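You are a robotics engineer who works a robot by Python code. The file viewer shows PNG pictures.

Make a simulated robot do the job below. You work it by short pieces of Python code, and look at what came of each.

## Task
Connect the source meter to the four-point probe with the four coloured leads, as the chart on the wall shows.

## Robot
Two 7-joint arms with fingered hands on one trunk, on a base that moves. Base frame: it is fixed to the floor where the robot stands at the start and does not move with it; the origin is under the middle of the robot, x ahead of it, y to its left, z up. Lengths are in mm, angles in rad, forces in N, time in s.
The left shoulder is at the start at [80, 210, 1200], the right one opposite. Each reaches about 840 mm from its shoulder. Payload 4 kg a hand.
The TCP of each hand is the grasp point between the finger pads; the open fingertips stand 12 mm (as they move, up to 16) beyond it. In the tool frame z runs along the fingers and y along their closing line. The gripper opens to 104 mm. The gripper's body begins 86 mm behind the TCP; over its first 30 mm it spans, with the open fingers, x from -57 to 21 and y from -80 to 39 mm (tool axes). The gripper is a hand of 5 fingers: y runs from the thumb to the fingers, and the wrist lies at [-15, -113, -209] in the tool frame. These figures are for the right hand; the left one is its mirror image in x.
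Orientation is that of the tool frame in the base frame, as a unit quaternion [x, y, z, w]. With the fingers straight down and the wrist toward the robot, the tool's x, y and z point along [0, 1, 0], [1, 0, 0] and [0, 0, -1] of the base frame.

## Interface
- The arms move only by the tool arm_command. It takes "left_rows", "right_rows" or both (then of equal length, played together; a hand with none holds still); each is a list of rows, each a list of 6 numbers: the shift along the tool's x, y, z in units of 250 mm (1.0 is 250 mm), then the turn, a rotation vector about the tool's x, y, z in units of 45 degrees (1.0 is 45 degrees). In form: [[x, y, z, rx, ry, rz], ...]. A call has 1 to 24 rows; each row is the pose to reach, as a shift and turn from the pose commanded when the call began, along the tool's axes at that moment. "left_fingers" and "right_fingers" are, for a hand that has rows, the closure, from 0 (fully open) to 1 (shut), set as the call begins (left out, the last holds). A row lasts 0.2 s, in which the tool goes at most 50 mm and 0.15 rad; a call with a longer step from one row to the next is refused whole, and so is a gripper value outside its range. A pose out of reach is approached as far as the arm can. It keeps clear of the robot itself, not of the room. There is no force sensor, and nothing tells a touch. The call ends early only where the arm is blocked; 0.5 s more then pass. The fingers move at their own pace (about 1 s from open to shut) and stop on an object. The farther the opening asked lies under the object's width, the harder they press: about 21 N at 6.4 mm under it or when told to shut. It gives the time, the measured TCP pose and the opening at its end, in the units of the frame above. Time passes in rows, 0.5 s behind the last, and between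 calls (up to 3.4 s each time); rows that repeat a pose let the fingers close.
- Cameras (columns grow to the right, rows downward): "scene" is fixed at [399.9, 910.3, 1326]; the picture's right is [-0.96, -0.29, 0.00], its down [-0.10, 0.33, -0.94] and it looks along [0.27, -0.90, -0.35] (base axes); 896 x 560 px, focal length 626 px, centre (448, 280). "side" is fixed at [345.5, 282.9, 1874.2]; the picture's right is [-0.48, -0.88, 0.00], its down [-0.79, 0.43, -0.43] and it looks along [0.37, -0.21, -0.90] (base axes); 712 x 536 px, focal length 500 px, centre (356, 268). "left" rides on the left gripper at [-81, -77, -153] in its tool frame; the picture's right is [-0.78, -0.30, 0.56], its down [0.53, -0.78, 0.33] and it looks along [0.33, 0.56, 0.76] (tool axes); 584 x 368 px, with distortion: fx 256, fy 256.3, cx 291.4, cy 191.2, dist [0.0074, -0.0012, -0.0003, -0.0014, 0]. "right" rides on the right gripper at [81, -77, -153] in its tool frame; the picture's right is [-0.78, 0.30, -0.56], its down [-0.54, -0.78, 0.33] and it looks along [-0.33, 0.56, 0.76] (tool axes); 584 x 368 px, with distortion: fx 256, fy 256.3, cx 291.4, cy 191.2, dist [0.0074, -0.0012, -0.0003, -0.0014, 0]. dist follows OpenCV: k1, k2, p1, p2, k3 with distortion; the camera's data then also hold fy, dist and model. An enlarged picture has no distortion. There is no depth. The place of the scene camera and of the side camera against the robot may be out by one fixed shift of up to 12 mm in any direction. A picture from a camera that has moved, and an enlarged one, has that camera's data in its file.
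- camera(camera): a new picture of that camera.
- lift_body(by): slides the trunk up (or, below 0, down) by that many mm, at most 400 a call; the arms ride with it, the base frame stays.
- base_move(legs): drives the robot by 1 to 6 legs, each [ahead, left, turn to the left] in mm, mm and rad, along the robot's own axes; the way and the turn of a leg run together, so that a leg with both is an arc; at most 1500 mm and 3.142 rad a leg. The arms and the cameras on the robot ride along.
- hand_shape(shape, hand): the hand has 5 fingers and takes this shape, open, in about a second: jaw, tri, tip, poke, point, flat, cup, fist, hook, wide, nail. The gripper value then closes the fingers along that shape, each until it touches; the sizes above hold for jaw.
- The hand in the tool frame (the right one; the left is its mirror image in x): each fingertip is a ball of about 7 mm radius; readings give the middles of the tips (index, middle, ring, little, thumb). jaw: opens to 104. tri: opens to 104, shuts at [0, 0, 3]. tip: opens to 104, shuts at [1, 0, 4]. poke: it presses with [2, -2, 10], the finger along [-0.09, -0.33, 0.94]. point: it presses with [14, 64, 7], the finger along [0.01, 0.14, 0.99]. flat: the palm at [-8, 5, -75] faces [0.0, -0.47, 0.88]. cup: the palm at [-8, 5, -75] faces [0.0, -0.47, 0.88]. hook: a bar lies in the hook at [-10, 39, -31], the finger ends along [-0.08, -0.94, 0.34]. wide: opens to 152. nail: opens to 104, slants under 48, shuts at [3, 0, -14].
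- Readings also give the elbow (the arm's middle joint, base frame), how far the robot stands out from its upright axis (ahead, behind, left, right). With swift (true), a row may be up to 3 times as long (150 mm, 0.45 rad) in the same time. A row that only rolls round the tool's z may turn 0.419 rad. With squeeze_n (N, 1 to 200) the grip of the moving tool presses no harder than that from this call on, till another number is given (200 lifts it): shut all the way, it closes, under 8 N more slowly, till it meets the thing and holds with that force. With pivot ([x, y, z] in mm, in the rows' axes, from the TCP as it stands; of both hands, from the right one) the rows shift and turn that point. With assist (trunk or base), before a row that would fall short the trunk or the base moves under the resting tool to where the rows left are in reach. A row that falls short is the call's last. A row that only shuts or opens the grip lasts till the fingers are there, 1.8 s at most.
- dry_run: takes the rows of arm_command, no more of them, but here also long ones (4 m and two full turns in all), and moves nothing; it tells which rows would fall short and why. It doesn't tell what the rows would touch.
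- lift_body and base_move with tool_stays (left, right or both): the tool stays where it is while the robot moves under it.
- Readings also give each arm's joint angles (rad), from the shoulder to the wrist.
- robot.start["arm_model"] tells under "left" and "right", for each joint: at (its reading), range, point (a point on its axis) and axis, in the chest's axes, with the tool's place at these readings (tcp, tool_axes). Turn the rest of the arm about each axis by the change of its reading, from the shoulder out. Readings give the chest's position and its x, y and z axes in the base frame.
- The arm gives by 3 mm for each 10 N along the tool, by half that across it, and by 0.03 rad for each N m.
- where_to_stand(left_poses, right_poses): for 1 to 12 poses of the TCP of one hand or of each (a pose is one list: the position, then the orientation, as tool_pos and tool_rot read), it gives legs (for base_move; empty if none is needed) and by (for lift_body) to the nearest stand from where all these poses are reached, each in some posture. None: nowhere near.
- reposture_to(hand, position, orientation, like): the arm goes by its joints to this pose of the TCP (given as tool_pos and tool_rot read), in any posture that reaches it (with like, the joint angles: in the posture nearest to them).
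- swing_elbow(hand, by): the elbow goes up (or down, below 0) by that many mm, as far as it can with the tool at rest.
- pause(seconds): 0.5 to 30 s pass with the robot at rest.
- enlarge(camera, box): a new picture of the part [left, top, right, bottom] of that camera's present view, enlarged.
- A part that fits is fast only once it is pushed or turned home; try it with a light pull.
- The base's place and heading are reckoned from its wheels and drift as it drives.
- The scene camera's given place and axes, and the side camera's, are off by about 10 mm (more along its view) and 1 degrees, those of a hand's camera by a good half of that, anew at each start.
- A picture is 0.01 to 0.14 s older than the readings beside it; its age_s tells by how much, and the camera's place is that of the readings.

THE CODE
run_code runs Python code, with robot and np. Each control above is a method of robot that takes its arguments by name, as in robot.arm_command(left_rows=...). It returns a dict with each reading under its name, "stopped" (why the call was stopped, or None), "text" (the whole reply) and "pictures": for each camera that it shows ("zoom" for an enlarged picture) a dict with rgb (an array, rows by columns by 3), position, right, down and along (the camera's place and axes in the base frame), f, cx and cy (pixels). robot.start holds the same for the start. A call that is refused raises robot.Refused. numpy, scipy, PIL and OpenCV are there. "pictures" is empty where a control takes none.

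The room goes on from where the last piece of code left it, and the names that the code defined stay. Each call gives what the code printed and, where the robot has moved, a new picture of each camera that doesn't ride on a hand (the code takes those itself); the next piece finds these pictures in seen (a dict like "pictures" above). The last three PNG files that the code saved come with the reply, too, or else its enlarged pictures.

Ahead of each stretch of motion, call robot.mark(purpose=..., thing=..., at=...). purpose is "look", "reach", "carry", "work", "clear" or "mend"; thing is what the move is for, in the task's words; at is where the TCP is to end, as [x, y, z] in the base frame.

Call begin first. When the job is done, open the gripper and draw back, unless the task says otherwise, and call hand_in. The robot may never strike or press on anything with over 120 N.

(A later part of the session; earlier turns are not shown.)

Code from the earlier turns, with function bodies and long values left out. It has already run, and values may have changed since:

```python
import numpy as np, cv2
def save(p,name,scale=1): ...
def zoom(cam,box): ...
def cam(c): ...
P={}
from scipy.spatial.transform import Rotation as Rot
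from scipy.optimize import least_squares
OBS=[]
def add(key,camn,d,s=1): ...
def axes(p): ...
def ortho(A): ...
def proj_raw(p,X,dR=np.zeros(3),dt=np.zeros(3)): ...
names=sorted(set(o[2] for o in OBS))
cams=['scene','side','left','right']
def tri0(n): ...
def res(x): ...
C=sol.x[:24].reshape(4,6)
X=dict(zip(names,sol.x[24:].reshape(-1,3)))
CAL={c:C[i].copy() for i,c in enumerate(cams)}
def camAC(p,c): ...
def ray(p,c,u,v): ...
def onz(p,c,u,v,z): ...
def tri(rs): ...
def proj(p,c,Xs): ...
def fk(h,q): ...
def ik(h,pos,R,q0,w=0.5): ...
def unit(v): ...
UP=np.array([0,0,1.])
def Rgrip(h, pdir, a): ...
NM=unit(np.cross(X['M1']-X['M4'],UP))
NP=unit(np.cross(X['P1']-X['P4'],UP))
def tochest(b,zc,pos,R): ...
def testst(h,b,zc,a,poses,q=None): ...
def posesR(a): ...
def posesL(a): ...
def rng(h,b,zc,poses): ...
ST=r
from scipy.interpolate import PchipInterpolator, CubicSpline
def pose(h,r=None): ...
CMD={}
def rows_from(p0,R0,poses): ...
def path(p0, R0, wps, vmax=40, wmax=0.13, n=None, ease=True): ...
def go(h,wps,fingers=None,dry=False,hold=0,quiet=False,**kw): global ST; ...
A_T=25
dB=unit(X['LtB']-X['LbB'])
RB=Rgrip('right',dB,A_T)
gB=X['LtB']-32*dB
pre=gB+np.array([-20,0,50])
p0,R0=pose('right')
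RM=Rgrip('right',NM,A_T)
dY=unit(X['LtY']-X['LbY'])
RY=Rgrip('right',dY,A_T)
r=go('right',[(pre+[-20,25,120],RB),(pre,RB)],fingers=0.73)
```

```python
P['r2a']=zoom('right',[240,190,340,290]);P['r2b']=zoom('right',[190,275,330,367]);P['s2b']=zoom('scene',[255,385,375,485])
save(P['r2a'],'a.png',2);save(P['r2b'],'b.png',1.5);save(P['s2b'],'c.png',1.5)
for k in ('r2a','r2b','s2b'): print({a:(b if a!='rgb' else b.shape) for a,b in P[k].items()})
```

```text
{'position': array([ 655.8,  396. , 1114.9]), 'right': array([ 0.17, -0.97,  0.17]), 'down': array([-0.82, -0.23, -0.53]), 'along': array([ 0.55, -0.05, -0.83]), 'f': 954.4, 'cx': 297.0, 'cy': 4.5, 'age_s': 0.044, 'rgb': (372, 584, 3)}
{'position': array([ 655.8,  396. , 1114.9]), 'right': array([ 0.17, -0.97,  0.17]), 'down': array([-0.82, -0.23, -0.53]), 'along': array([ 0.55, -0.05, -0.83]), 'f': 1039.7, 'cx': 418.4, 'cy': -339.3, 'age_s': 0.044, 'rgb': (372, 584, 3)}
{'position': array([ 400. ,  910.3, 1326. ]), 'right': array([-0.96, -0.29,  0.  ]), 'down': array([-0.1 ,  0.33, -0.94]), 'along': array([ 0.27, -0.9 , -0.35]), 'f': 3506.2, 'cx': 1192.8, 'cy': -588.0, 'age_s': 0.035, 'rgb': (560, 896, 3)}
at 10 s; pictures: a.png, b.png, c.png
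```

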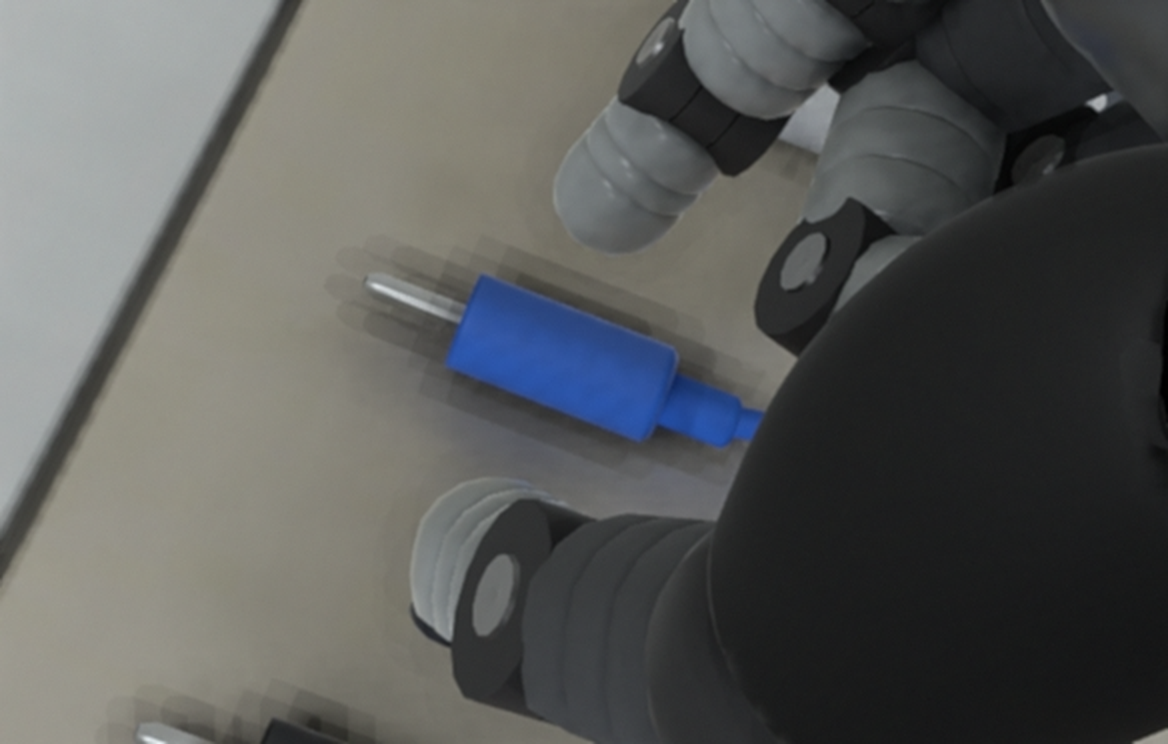

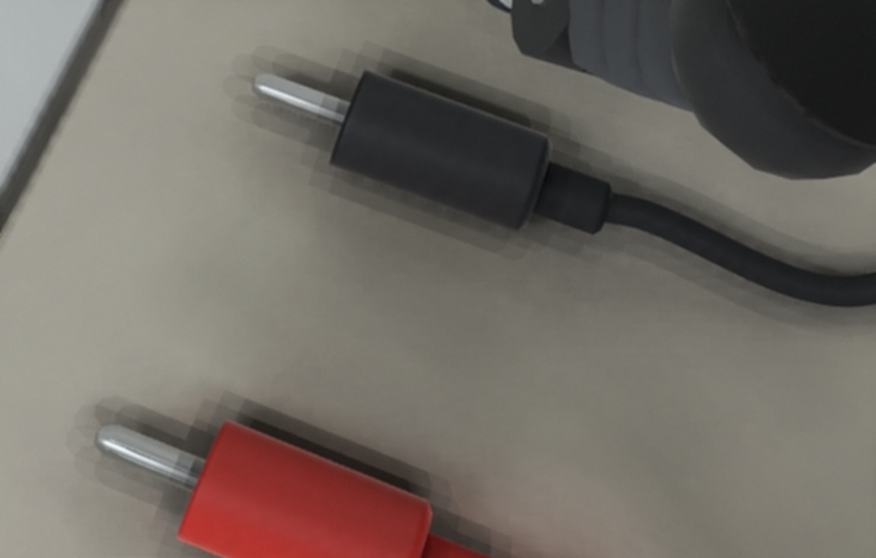

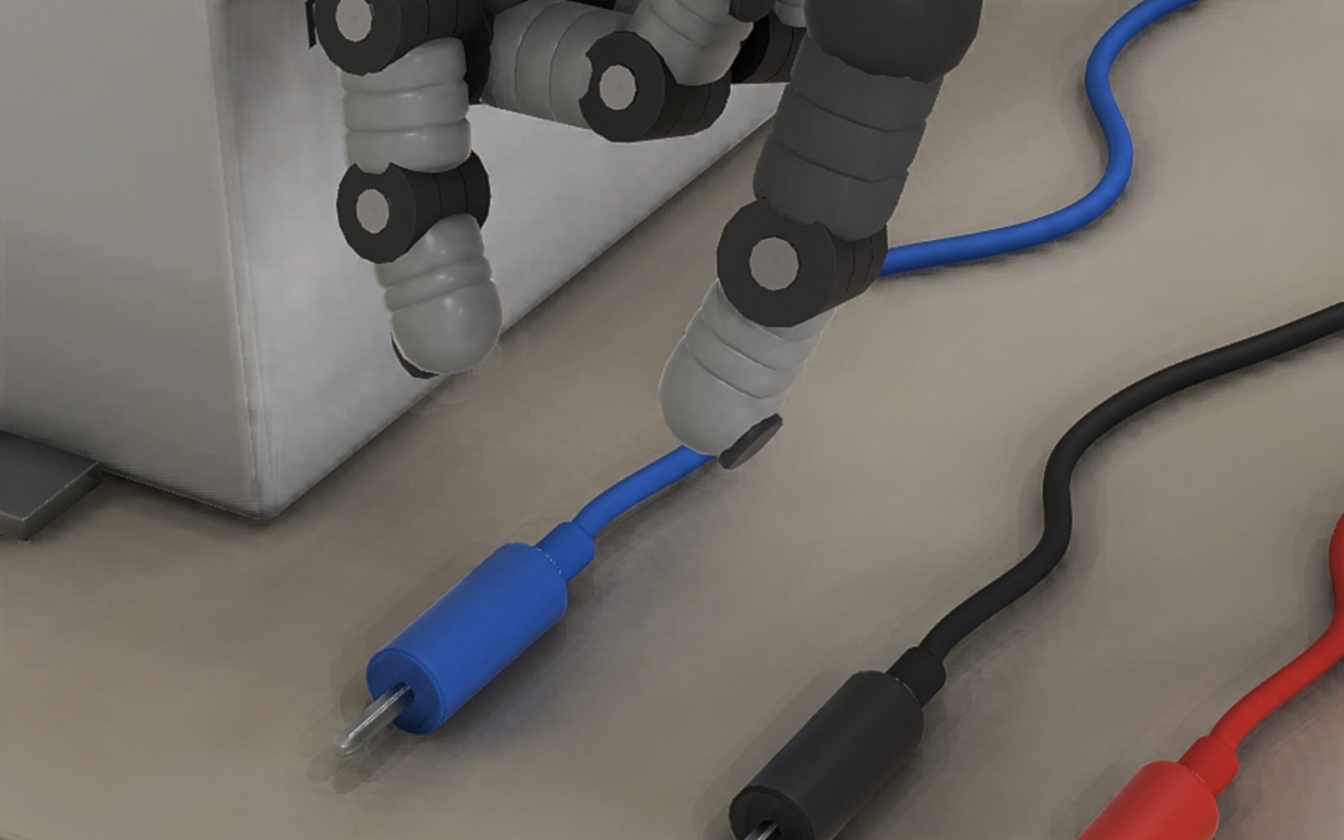

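```python
STAND={k:0 for k in P}
for k in ('R1','R2','r2a','r2b','s2','s2b'): STAND[k]=1
BC={0:np.zeros(3),1:np.array([129.1,291.1,0])}
RP={} # robot points: name->(stand, reported xyz, sigma)
p,R=pose('right')
RP['i2']=(1,p+R@np.array(ST['right_fingertips'][0]));RP['t2']=(1,p+R@np.array(ST['right_fingertips'][4]))
add('s2b','scene',dict(i2=(446,319),t2=(722,394),LtB=(339,750),LfB=(405,691),LbB=(581,536)),1.5)
add('r2a','right',dict(i2=(615,193),LtB=(363,281),LbB=(737,424),LfB=(464,316)),2)
add('r2b','right',dict(LtK=(252,83),LfK=(347,113),LbK=(607,210),LtR=(96,436),LfR=(201,476)),1.5)
def s2w(s,T,x):
    if s==0: return x
    return Rot.from_euler('z',T[3]).apply(x-BC[s])+BC[s]+T[:3]
def w2s(s,T,x):
    if s==0: return x
    return Rot.from_euler('z',-T[3]).apply(x-BC[s]-T[:3])+BC[s]
TS={0:np.zeros(4),1:np.zeros(4)}
def bundle(verbose=True):
    global X,C,names
    names=sorted(set(o[2] for o in OBS if o[2] not in RP));ns=max(BC)
    X0=np.array([X[n] if n in X else tri([ray(P[o[0]],o[1],o[3],o[4]) for o in OBS if o[2]==n])[0] for n in names])
    idx={n:i for i,n in enumerate(names)}
    groups={}
    for o in OBS: groups.setdefault((o[0],o[1]),[]).append(o)
    def res(x):
        Cc=x[:24].reshape(4,6);T=np.vstack([np.zeros(4),x[24:24+4*ns].reshape(ns,4)]);Xx=x[24+4*ns:].reshape(-1,3);r=[]
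        for (k,c),os_ in groups.items():
            i=cams.index(c)
            W=np.array([s2w(RP[o[2]][0],T[RP[o[2]][0]],RP[o[2]][1]) if o[2] in RP else Xx[idx[o[2]]] for o in os_])
            if i>=2: W=w2s(STAND[k],T[STAND[k]],W)
            dep=(W-P[k]['position'])@P[k]['along'];mm=P[k]['f']/dep
            sg=np.array([np.hypot(.7,.15*m) if o[2][0] in 'MP' else np.hypot(1.5,(.6 if o[2] in RP else .3)*m) for o,m in zip(os_,mm)])
            r+=list(((proj_raw(P[k],W,Cc[i,:3],Cc[i,3:])-np.array([o[3:] for o in os_]))/sg[:,None]).ravel())
        for i in range(4):
            r+=list(Cc[i,:3]/(0.010*(1 if i<2 else .55)))+list(Cc[i,3:]/(9 if i<2 else 3))
        for t in T[1:]: r+=list(t/[10,10,1,.02])
        for g in (['M1','M2','M3','M4'],['P1','P2','P3','P4'],[n for n in names if n[0] in 'LR']):
            z=np.array([Xx[idx[n],2] for n in g]);r+=list((z-z.mean())/(0.1 if len(g)==4 else 0.4))
        return np.array(r)
    x0=np.r_[np.array([CAL[c] for c in cams]).ravel(),np.array([TS.get(s,np.zeros(4)) for s in range(1,ns+1)]).ravel(),X0.ravel()]
    sol=least_squares(res,x0,x_scale='jac',max_nfev=12)
    C=sol.x[:24].reshape(4,6)
    for i,c in enumerate(cams): CAL[c]=C[i].copy()
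    for s in range(1,ns+1): TS[s]=sol.x[24+4*(s-1):24+4*s].copy()
    X.update(dict(zip(names,sol.x[24+4*ns:].reshape(-1,3))))
    if verbose:
        print(np.c_[np.degrees(C[:,:3]),C[:,3:]]);print('rms',np.sqrt(np.mean(sol.fun**2)));print({s:np.r_[t[:3],np.degrees(t[3])] for s,t in TS.items()})
        j=0
        for (k,c),os_ in groups.items():
            for o in os_:
                if np.abs(sol.fun[j:j+2]).max()>1.5: print('big',k,o[2],sol.fun[j:j+2])
                j+=2
CUR=1
def XS(n): return w2s(CUR,TS[CUR],X[n])
bundle()
for n in ['LtB','LfB','LbB','LtK','LbK','LtR','LtY','M1','M4']: print(n,X[n],XS(n))
# index finger outline in the tool frame
def on_tool_x(pic,c,u,v,xv):
    o,d=ray(pic,c,u,v);o2=w2s(CUR,TS[CUR],o);d2=w2s(CUR,TS[CUR],o+d)-o2;ot=R.T@(o2-p);dt=R.T@d2;return ot+dt*(xv-ot[0])/dt[0]
print('PIP',on_tool_x(P['s2'],'scene',298,164,14),on_tool_x(P['s2'],'scene',282,164,14),'DIP',on_tool_x(P['s2'],'scene',291,245,9),'mid PIP',on_tool_x(P['s2'],'scene',279,167,-4),'knuckle',on_tool_x(P['s2'],'scene',322,20,15))
```

```text
[[-0.26 -0.06  0.56 -6.75 -4.74  2.48]
 [-0.04 -0.33  0.04 12.78 -4.71  0.33]
 [ 0.14  0.   -0.03 -1.27  1.83  5.51]
 [-0.03  0.05  0.34  3.58  0.17 -4.31]]
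rms 0.3994777032648103
{0: array([0., 0., 0., 0.]), 1: array([0.16, 1.99, 0.41, 0.66])}
LtB [755.86 409.54 888.17] [757.   400.32 887.76]
LfB [754.12 396.27 888.39] [755.11 387.07 887.98]
LbB [748.96 358.04 888.4 ] [749.51 348.9  887.99]
LtK [695.49 420.41 888.32] [696.77 411.89 887.91]
LbK [690.07 368.87 888.25] [690.75 360.41 887.84]
LtR [651.82 425.8  888.28] [653.16 417.78 887.87]
LtY [592.11 438.53 888.18] [593.6  431.2  887.77]
M1 [791.61 327.   919.3 ] [791.8  317.38 918.89]
M4 [772.43 184.18 919.3 ] [770.98 174.78 918.89]
PIP [ 14.    35.14 -34.58] [ 14.    41.11 -33.31] DIP [ 9.   35.39 -8.38] mid PIP [ -4.    55.13 -28.68] knuckle [ 15.    36.03 -80.49]
at 10 s; pictures: none, as the robot has not moved
```

```python
def now():
    global ST
    r=robot.camera(camera='side');
    if 'right_tool_pos' in r: ST=r
    return r
r=now();print([k for k in r.keys()])
print(pose('right')[0],CMD['right'][0])
def grasp_pose(h,tip,back,zax,a=A_T,along=34.5):
    d=tip-back;d[2]=0;d=unit(d);g=tip-along*d;g[2]=zax+4.8;return g,Rgrip(h,d,a)
gB,RB=grasp_pose('right',XS('LtB'),XS('LbB'),887.9);print(gB)
r=go('right',[(gB+[-2,0,22],RB),(gB,RB)],vmax=16,hold=1)
P['r3a']=zoom('right',[240,190,340,290]);P['s3']=zoom('scene',[245,410,355,490])
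save(P['r3a'],'a.png',2);save(P['s3'],'b.png',1.5)
```

```text
['stopped', 'text', 'taken', 'pictures']
[730.1 375.8 942.3] [730.31 376.37 940.37]
[752.03 366.18 892.7 ]
rows 5 pos [750.7 365.4 893.4] err [-1.33 -0.78  0.7 ] rot err deg [-0.    0.23  0.12] open 25.6 tips [0.4, 20.8, 4.3] [-0.2, -21.8, 2.6] q [1.468, 0.56, -1.595, 1.567, 0.171, -0.883, 1.248] elbow [423.6, 53.6, 1066.1] chest z 1320.1
at 12 s; pictures: scene, side, a.png, b.png
```

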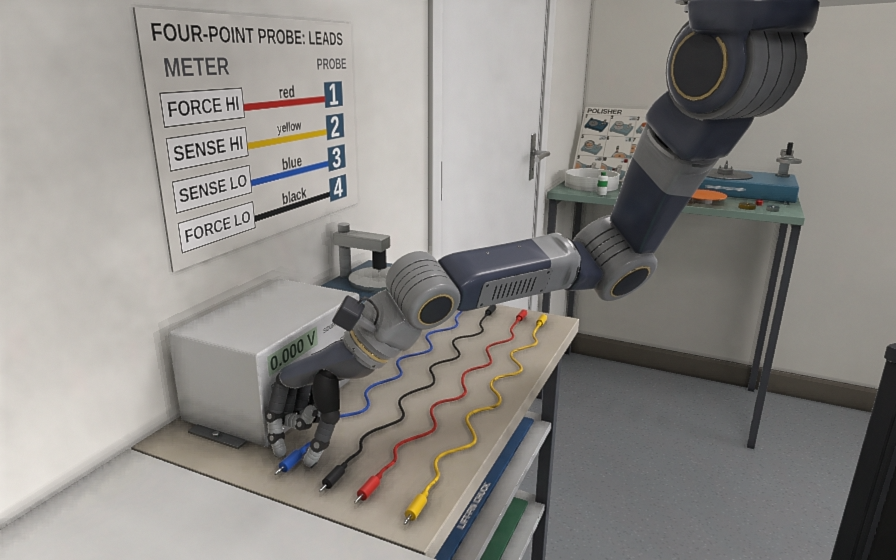

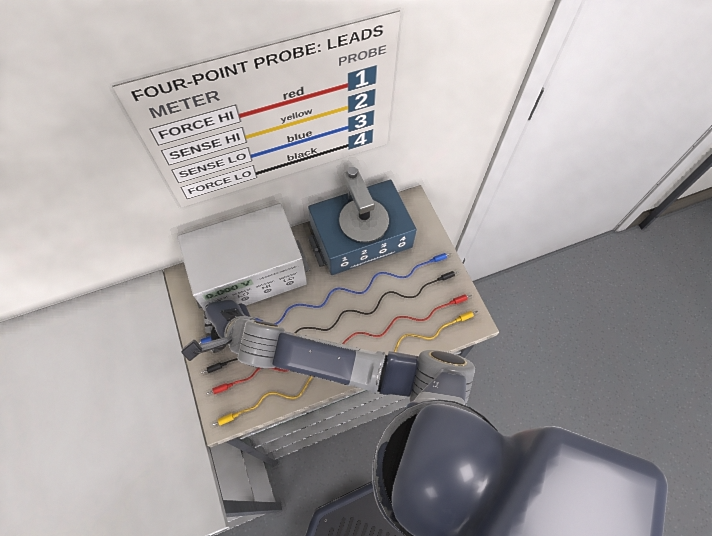

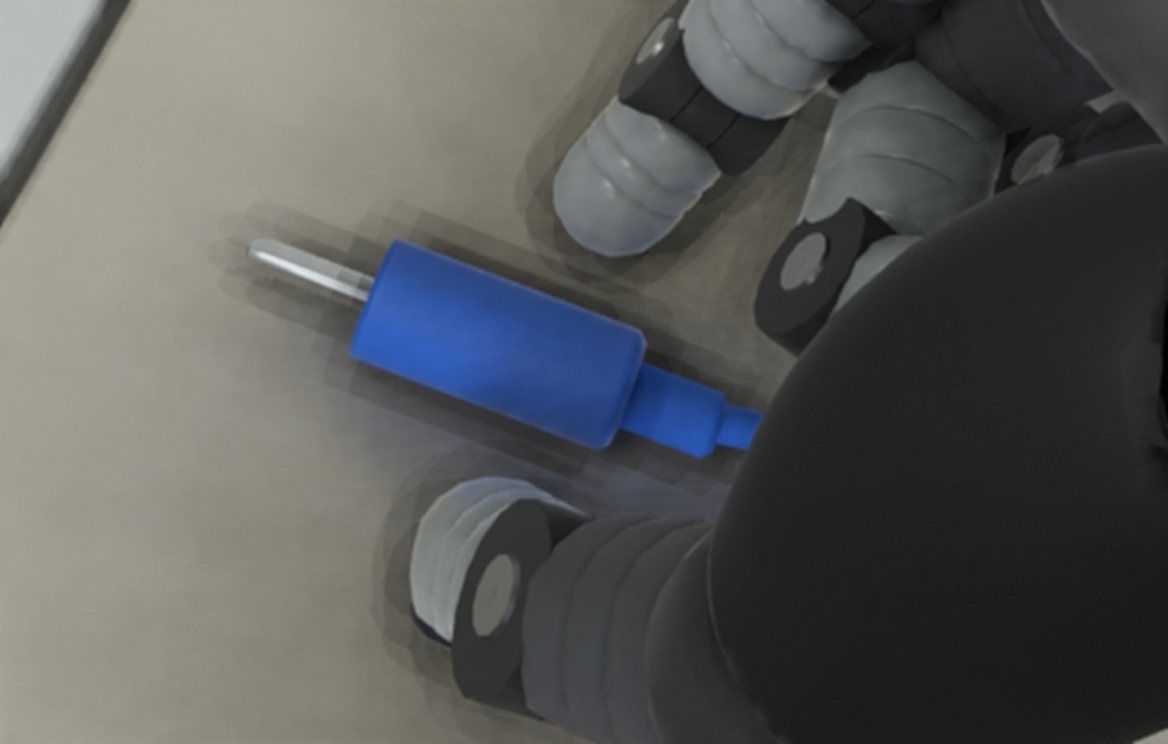

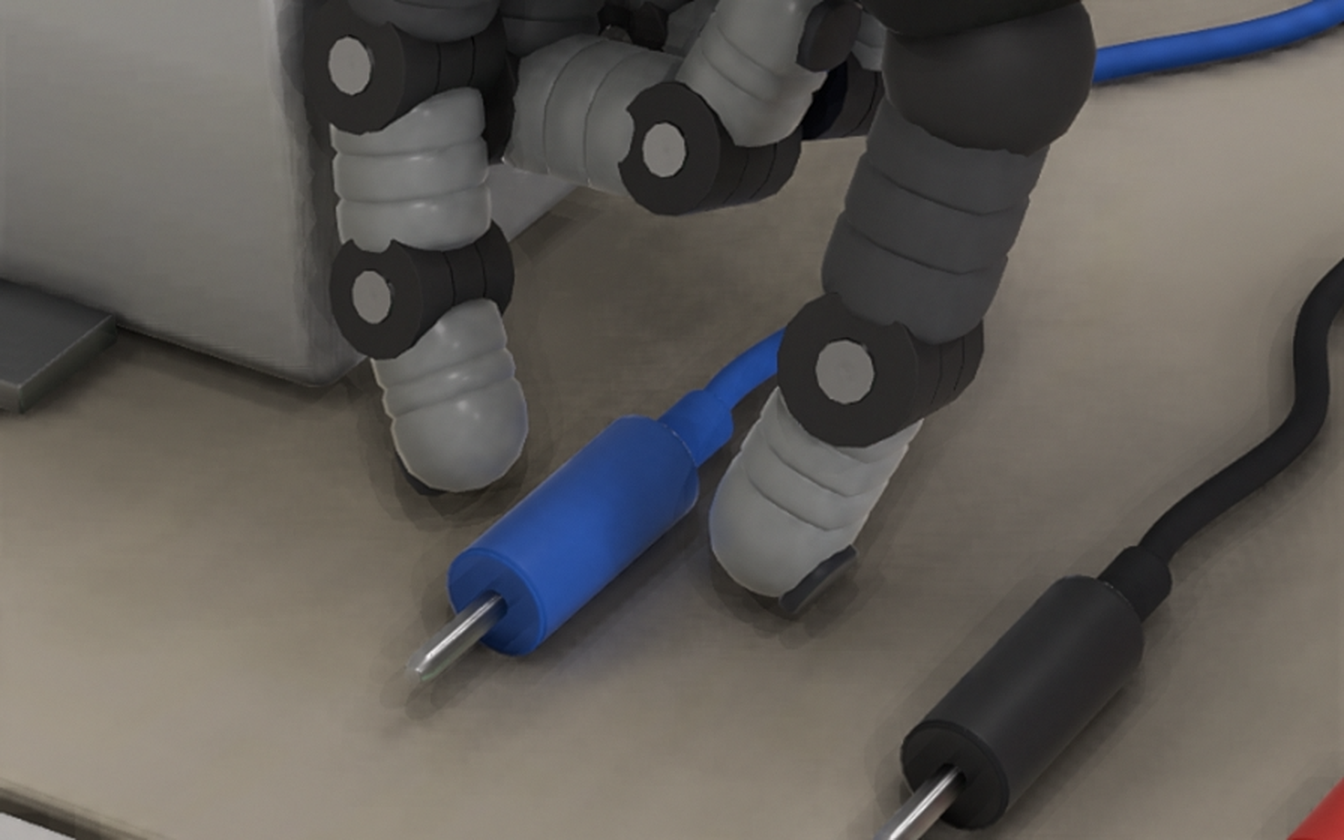

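```python
for k in ('r3a','s3'): STAND[k]=1
p,R=pose('right')
RP['i3']=(1,p+R@np.array(ST['right_fingertips'][0]));RP['t3']=(1,p+R@np.array(ST['right_fingertips'][4]))
add('s3','scene',dict(i3=(461,425),t3=(783,525),LtB=(411,674),LfB=(495,601)),1.5)
add('r3a','right',dict(i3=(615,195),LtB=(248,250),LbB=(718,427),LfB=(371,297)),2)
bundle()
for n in ['LtB','LfB','LbB','LtK','M4']: print(n,XS(n),R.T@(XS(n)-p))
print(RP['i3'],RP['t3'])
print('indep. index', tri([ray(P['s3'],'scene',461/1.5,425/1.5)]+[(s2w(1,TS[1],o),s2w(1,TS[1],o+d)-s2w(1,TS[1],o)) for o,d in [ray(P['r3a'],'right',615/2,195/2)]]),s2w(1,TS[1],RP['i3'][1]))
```

```text
[[-0.2  -0.11  0.61 -8.35 -5.48  0.57]
 [-0.06 -0.34 -0.02 12.15 -4.58 -0.61]
 [ 0.12  0.02 -0.07 -1.59  1.75  5.8 ]
 [-0.02 -0.2   0.31  1.78 -0.14 -5.75]]
rms 0.509037213418436
{0: array([0., 0., 0., 0.]), 1: array([ 2.42, -1.94,  0.05,  1.06])}
big s2b t2 [-0.51 -1.99]
big r2a LtB [1.74 0.2 ]
big s3 i3 [0.27 2.23]
big r3a i3 [-1.52 -0.41]
big r3a LfB [-1.67 -0.98]
LtB [756.87 400.53 887.39] [29.78  1.14 20.49]
LfB [754.81 387.16 887.59] [17.61  0.99 14.6 ]
LbB [749.03 349.04 887.68] [-17.31   0.69  -1.75]
LtK [696.4  412.79 887.68] [ 33.02 -60.46  21.94]
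M4 [769.   174.55 918.54] [-158.22   45.14 -101.58]
(1, array([771.58, 364.6 , 889.59])) (1, array([729.24, 369.41, 891.05]))
indep. index (array([772.67, 373.56, 890.44]), [0.53, 0.53]) [772.54 374.48 889.63]
at 12 s; pictures: none, as the robot has not moved
```

```python
robot.mark(purpose='reach',thing='blue lead, meter end',at=[float(x) for x in gB])
r=go('right',[(CMD['right'][0]+np.array([1.0,0.2,-1.3]),RB)],fingers=1.0,hold=2)
P['r4a']=zoom('right',[240,190,340,290]);P['s4']=zoom('scene',[245,410,355,490])
save(P['r4a'],'a.png',2);save(P['s4'],'b.png',1.5)
```

```text
rows 3 pos [752.3 365.  893.4] err [-0.73 -1.38  2.  ] rot err deg [0.15 0.22 0.12] open 5.9 tips [1.5, 13.7, 5.1] [-0.5, -11.1, 3.0] q [1.463, 0.564, -1.59, 1.562, 0.173, -0.88, 1.246] elbow [427.4, 52.4, 1066.5] chest z 1320.1
at 13 s; pictures: scene, side, a.png, b.png
```

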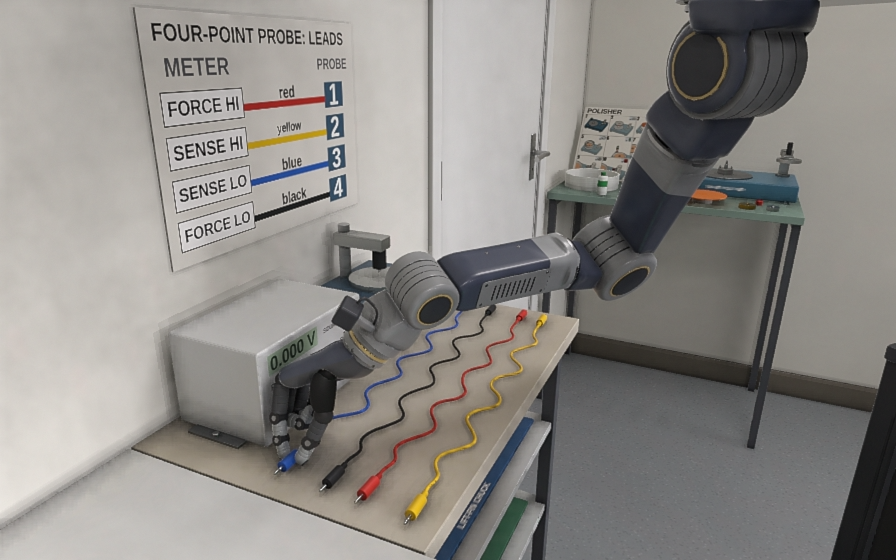

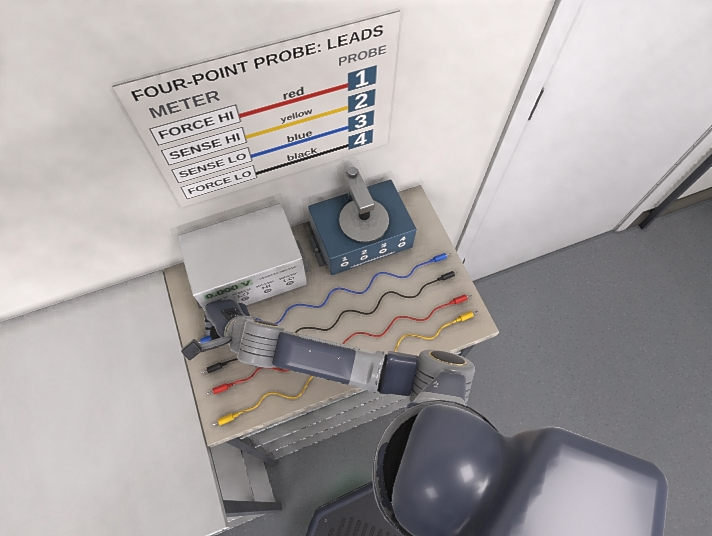

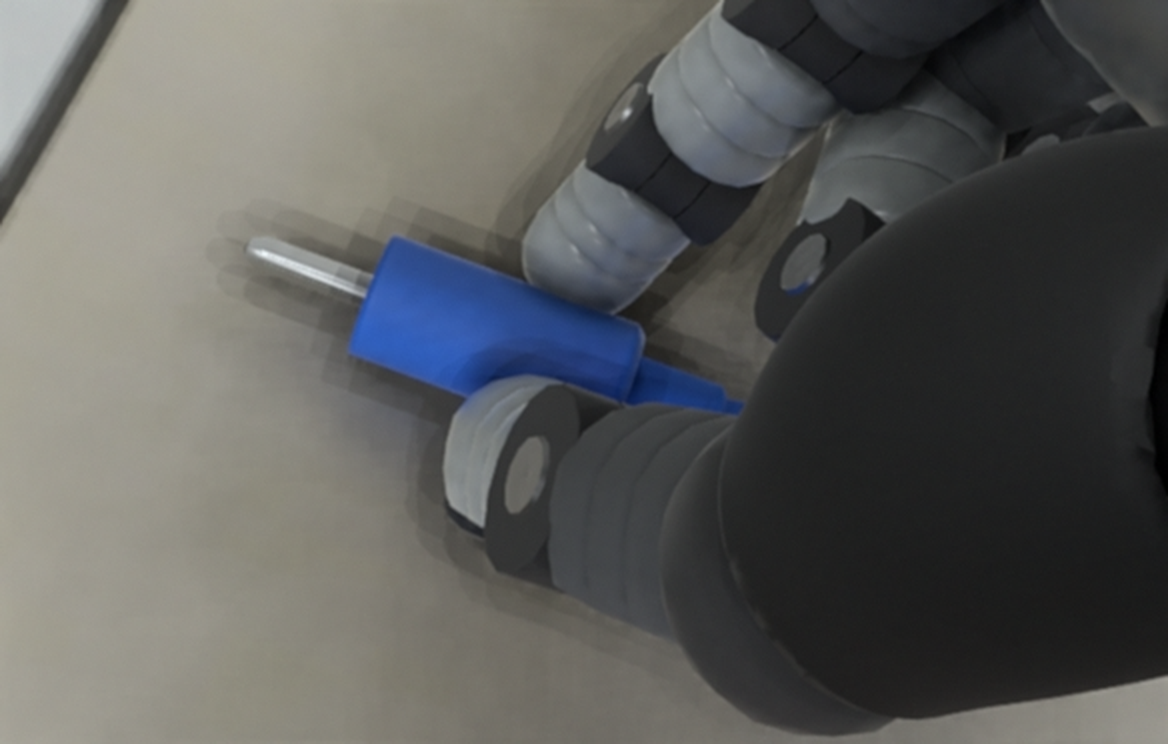

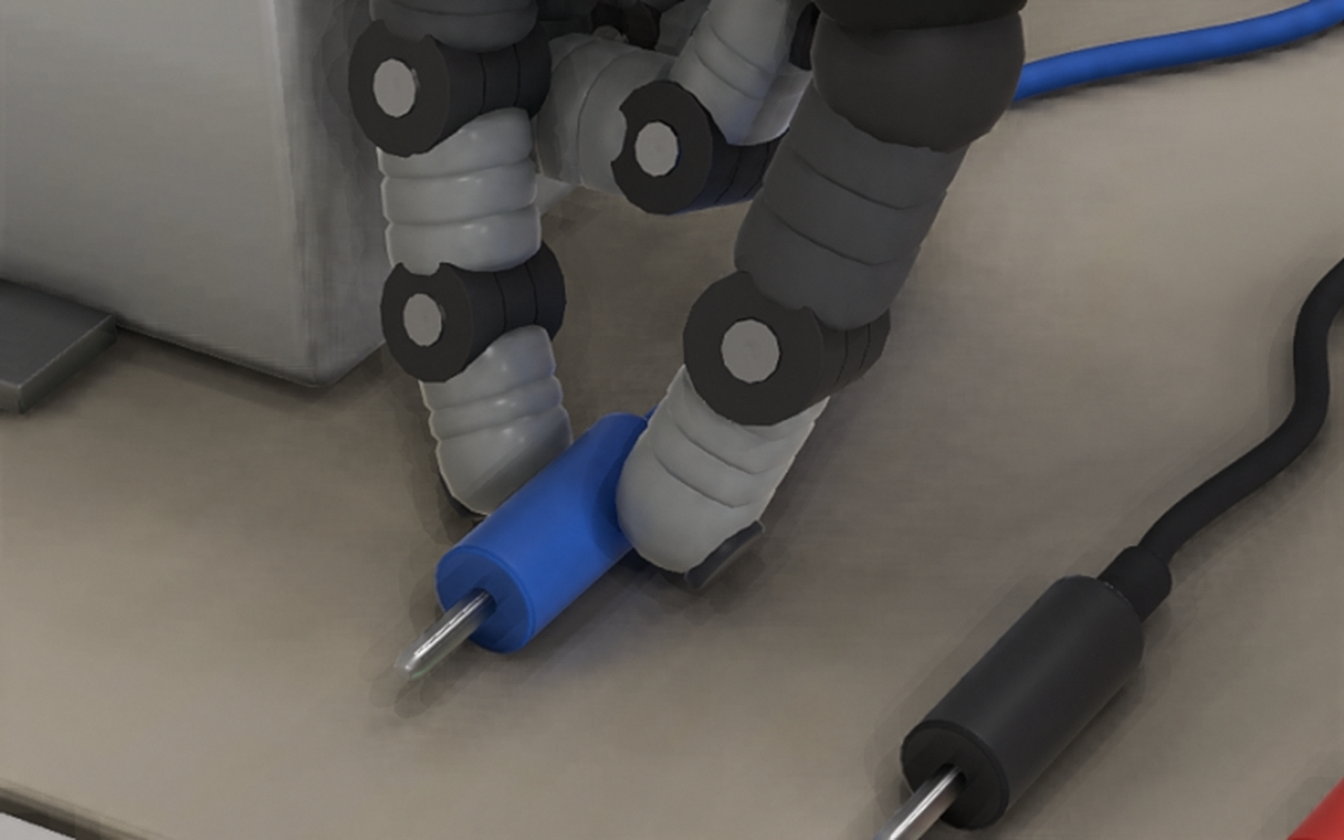

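```python
robot.mark(purpose='carry',thing='blue lead, meter end, to SENSE LO',at=[float(x) for x in XS('M4')-20*NM])
r=go('right',[(CMD['right'][0]+np.array([-2,0,18]),RB),(CMD['right'][0]+np.array([-12,-8,45]),RB)],vmax=14)
P['r5a']=zoom('right',[240,190,340,290]);P['s5']=zoom('scene',[245,380,355,460])
save(P['r5a'],'a.png',2);save(P['s5'],'b.png',1.5)
```

```text
rows 4 pos [741.2 355.7 939.2] err [ 0.17 -2.68  2.8 ] rot err deg [ 0.06 -0.01  0.07] open 7.0 tips [1.0, 11.5, 4.7] [0.2, -8.8, 2.4] q [1.524, 0.595, -1.593, 1.723, 0.222, -1.012, 1.223] elbow [422.9, 40.8, 1072.5] chest z 1320.3
at 14 s; pictures: scene, side, a.png, b.png
```

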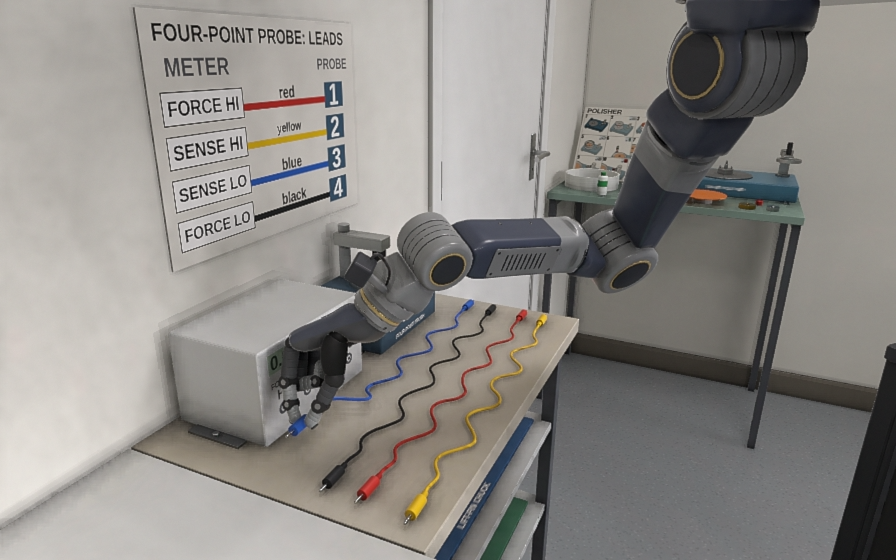

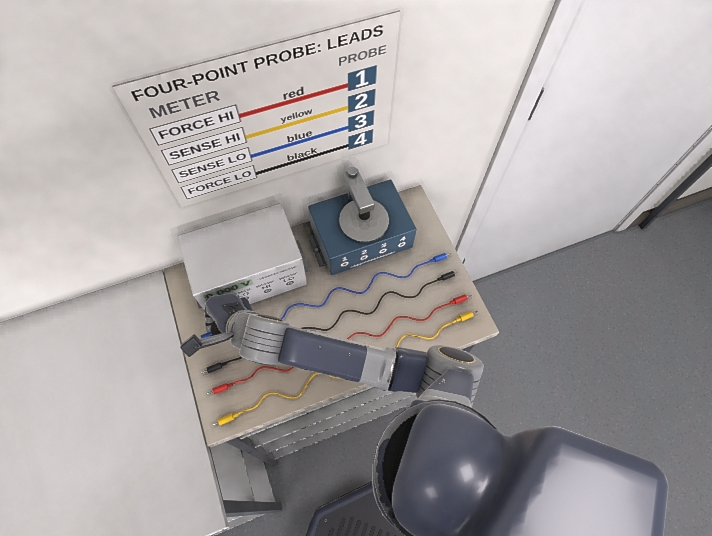

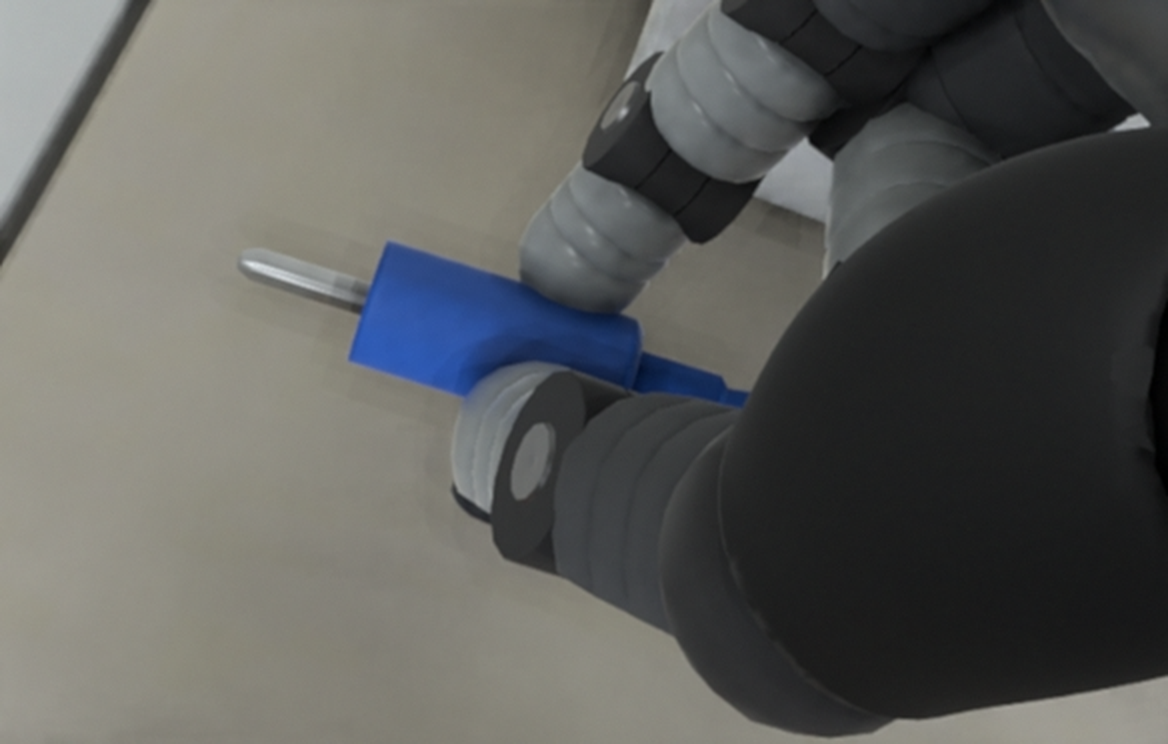

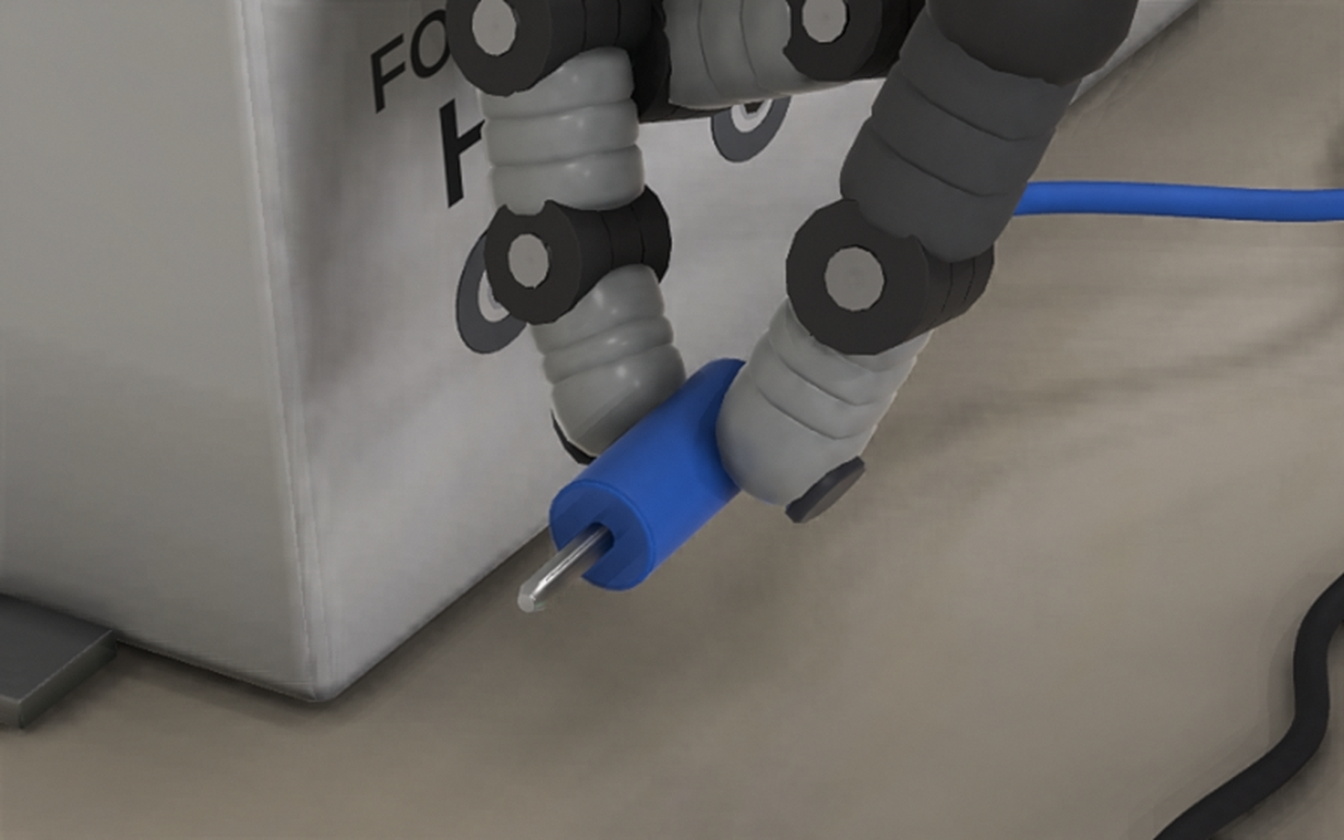

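```python
def normals():
    global NM,NP
    NM=unit(np.cross(XS('M1')-XS('M4'),UP)*[1,1,0]);NP=unit(np.cross(XS('P1')-XS('P4'),UP)*[1,1,0])
normals();print(NM,XS('M4'))
RM=Rgrip('right',NM,A_T)
def slerp(Ra,Rb,t): return Ra@Rot.from_rotvec(t*Rot.from_matrix(Ra.T@Rb).as_rotvec()).as_matrix()
r=go('right',[(np.array([712,330,958.]),slerp(RB,RM,.45)),(np.array([703,262,958.]),slerp(RB,RM,.9))],vmax=25,wmax=.13)
P['R6']=cam('right');save(P['R6'],'a.png',2)
```

```text
[ 0.99 -0.15  0.  ] [769.   174.55 918.54]
rows 12 pos [701.5 261.7 960.1] err [-1.5 -0.3  2.1] rot err deg [ 0.17  0.04 -0.01] open 0.1 tips [1.5, 5.8, 3.7] [-1.3, -2.8, 1.7] q [0.735, 0.349, -0.826, 1.653, -0.541, -2.011, 2.236] elbow [413.9, 160.4, 1033.4] chest z 1318.9
at 17 s; pictures: scene, side, a.png
```

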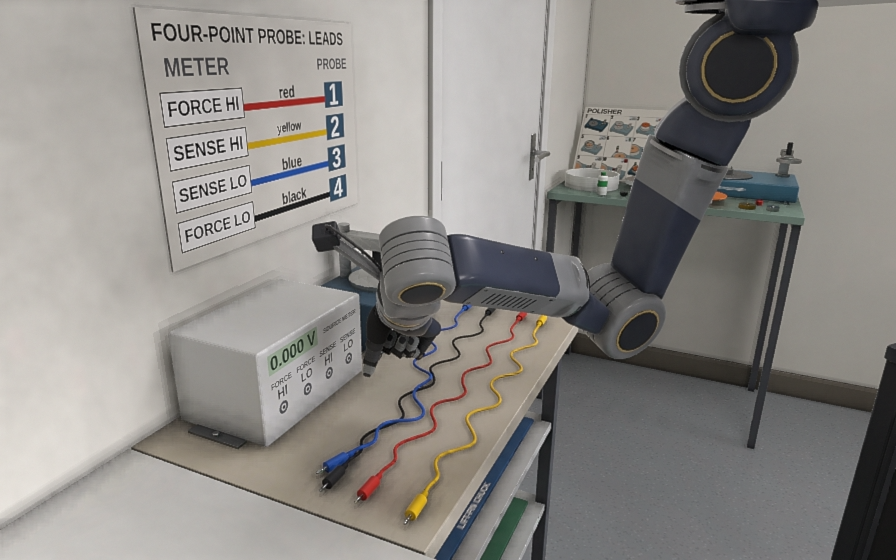

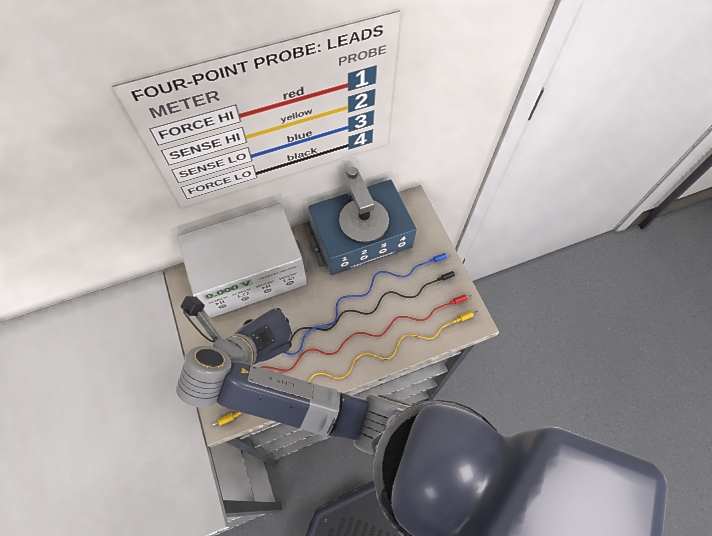

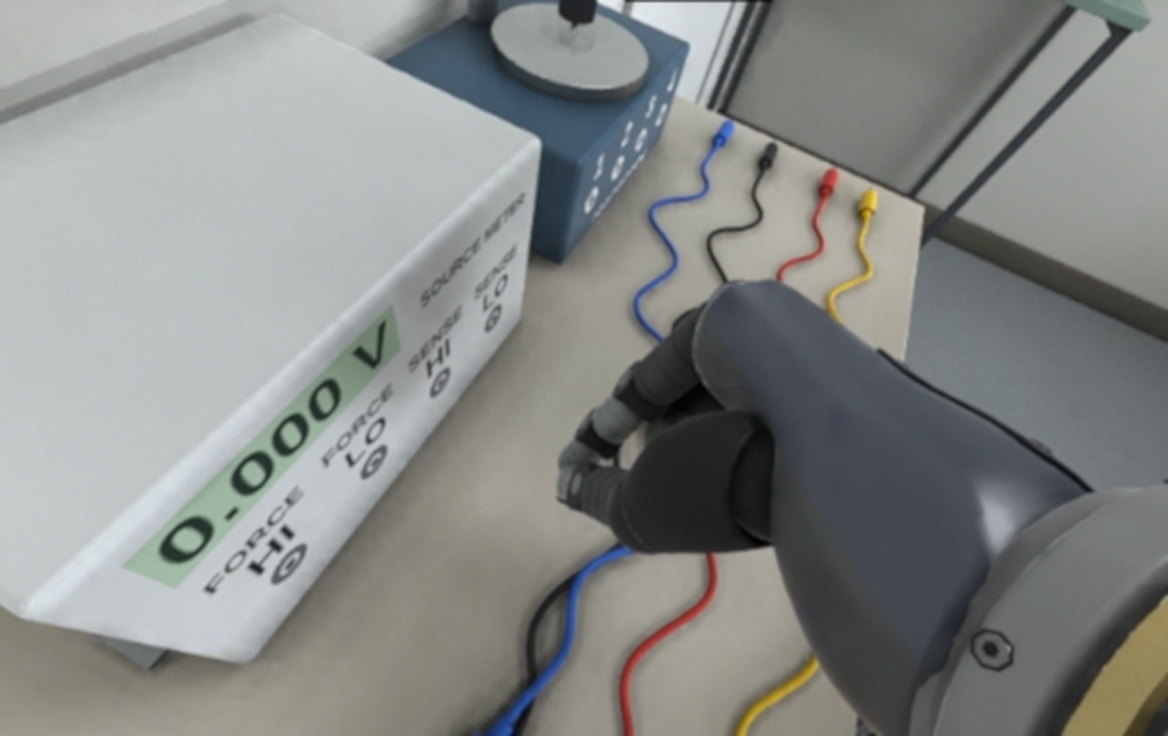

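```python
P['s6']=zoom('scene',[290,430,410,505]);save(P['s6'],'a.png',1.5)
P['r6a']=zoom('right',[120,180,260,300]);P['r6b']=zoom('right',[190,130,290,230]);save(P['r6a'],'b.png',1.5);save(P['r6b'],'c.png',1.5)
for k in ('R6','r6a','r6b','s6'): STAND[k]=1
```

```text
at 17 s; pictures: a.png, b.png, c.png
```

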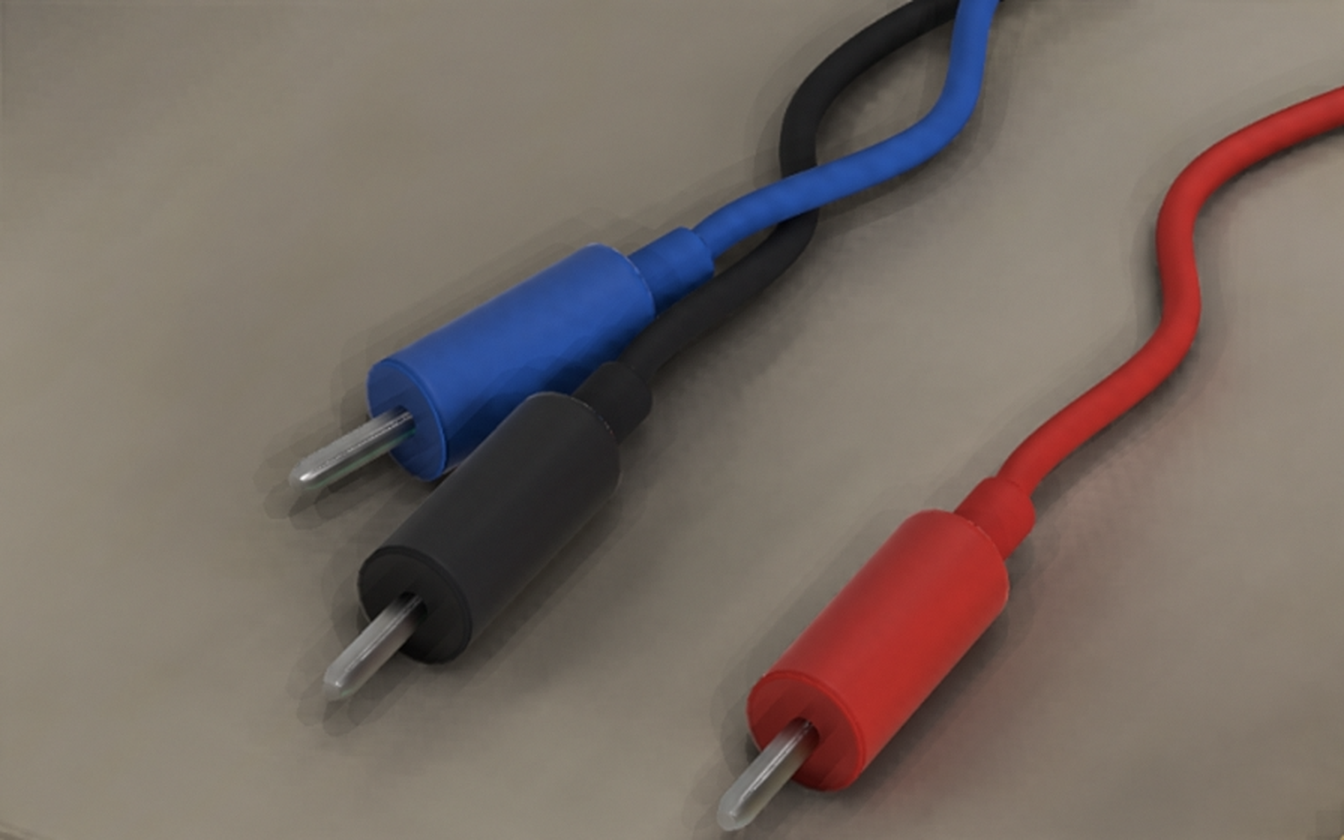

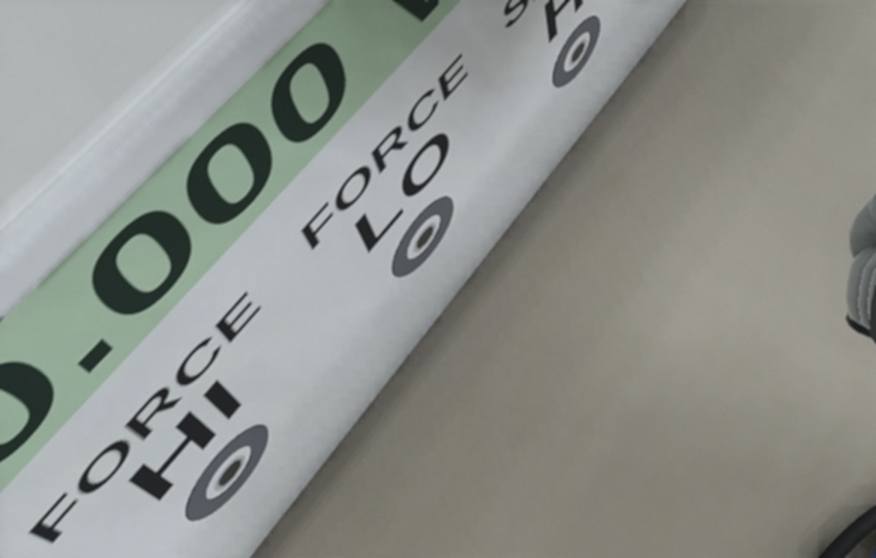

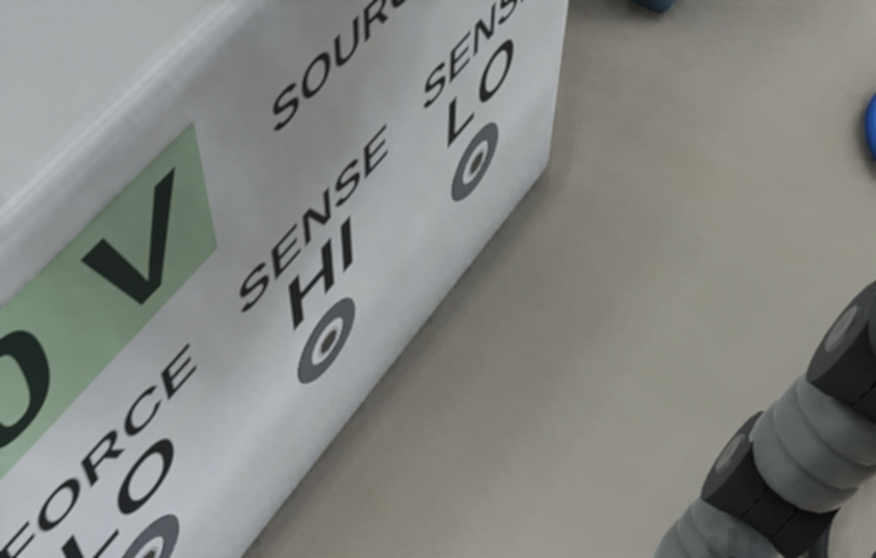

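```python
P['r6c']=zoom('right',[270,40,380,115]);STAND['r6c']=1
save(P['r6c'],'c.png',1.5)
add('r6a','right',dict(M1=(226.5,472.5),M2=(422.5,236.5),M3=(576.5,51.5)),1.5)
add('r6b','right',dict(M3=(326.5,340.5),M4=(475,162)),1.5)
bundle()
normals()
for n in ['M1','M4','LtR','LbR']: print(n,XS(n))
def W2S(x): return w2s(CUR,TS[CUR],x)
def S2W(x): return s2w(CUR,TS[CUR],x)
zw=np.mean([X[n][2] for n in X if n[0]=='L'])
for n,uv in dict(tB=(293,483),fB=(406,418),bB=(703,250),tK=(328,694),fK=(415,603),bK=(633,380),tR=(722,824)).items(): print(n,W2S(onz(P['s6'],'scene',uv[0]/1.5,uv[1]/1.5,zw)))
robot.mark(purpose='mend',thing='grip for the plugs: nail pinch',at=[float(x) for x in XS('LfR')])
r=robot.hand_shape(shape='nail',hand='right');ST=r;print(r['right_fingertips'],r['right_opening'])
```

```text
[[-0.24 -0.03  0.61 -6.88 -4.47  4.21]
 [-0.05 -0.38  0.07 12.43 -5.01  2.13]
 [ 0.15 -0.01 -0.01  0.03  1.03  6.72]
 [-0.02 -0.15  0.4   2.45  0.09 -3.71]]
rms 0.5179044188305943
{0: array([0., 0., 0., 0.]), 1: array([ 1.1 , -1.89, -0.1 ,  0.94])}
big s2b t2 [-0.11 -2.04]
big r2a LtB [1.81 0.07]
big s3 i3 [0.66 2.25]
big r3a i3 [-2.2  -0.42]
big r3a LtB [-1.61 -1.06]
big r3a LfB [-1.81 -1.23]
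M1 [791.79 317.02 918.07]
M4 [770.27 174.47 918.07]
LtR [653.51 417.97 887.16]
LbR [646.32 366.35 887.12]
tB [714.98 385.26 887.13]
fB [708.95 372.6  887.13]
bB [692.05 337.99 887.13]
tK [697.   413.   887.13]
fK [695.12 398.48 887.13]
bK [689.74 360.29 887.13]
tR [653.68 418.99 887.13]
[[0.2, 54.3, 3.7], [-7.9, -4.0, -47.5], [-24.7, -7.8, -57.4], [-35.9, -8.2, -65.5], [0.3, -54.7, 3.2]] 96.2
at 18 s; pictures: scene, side, c.png
```

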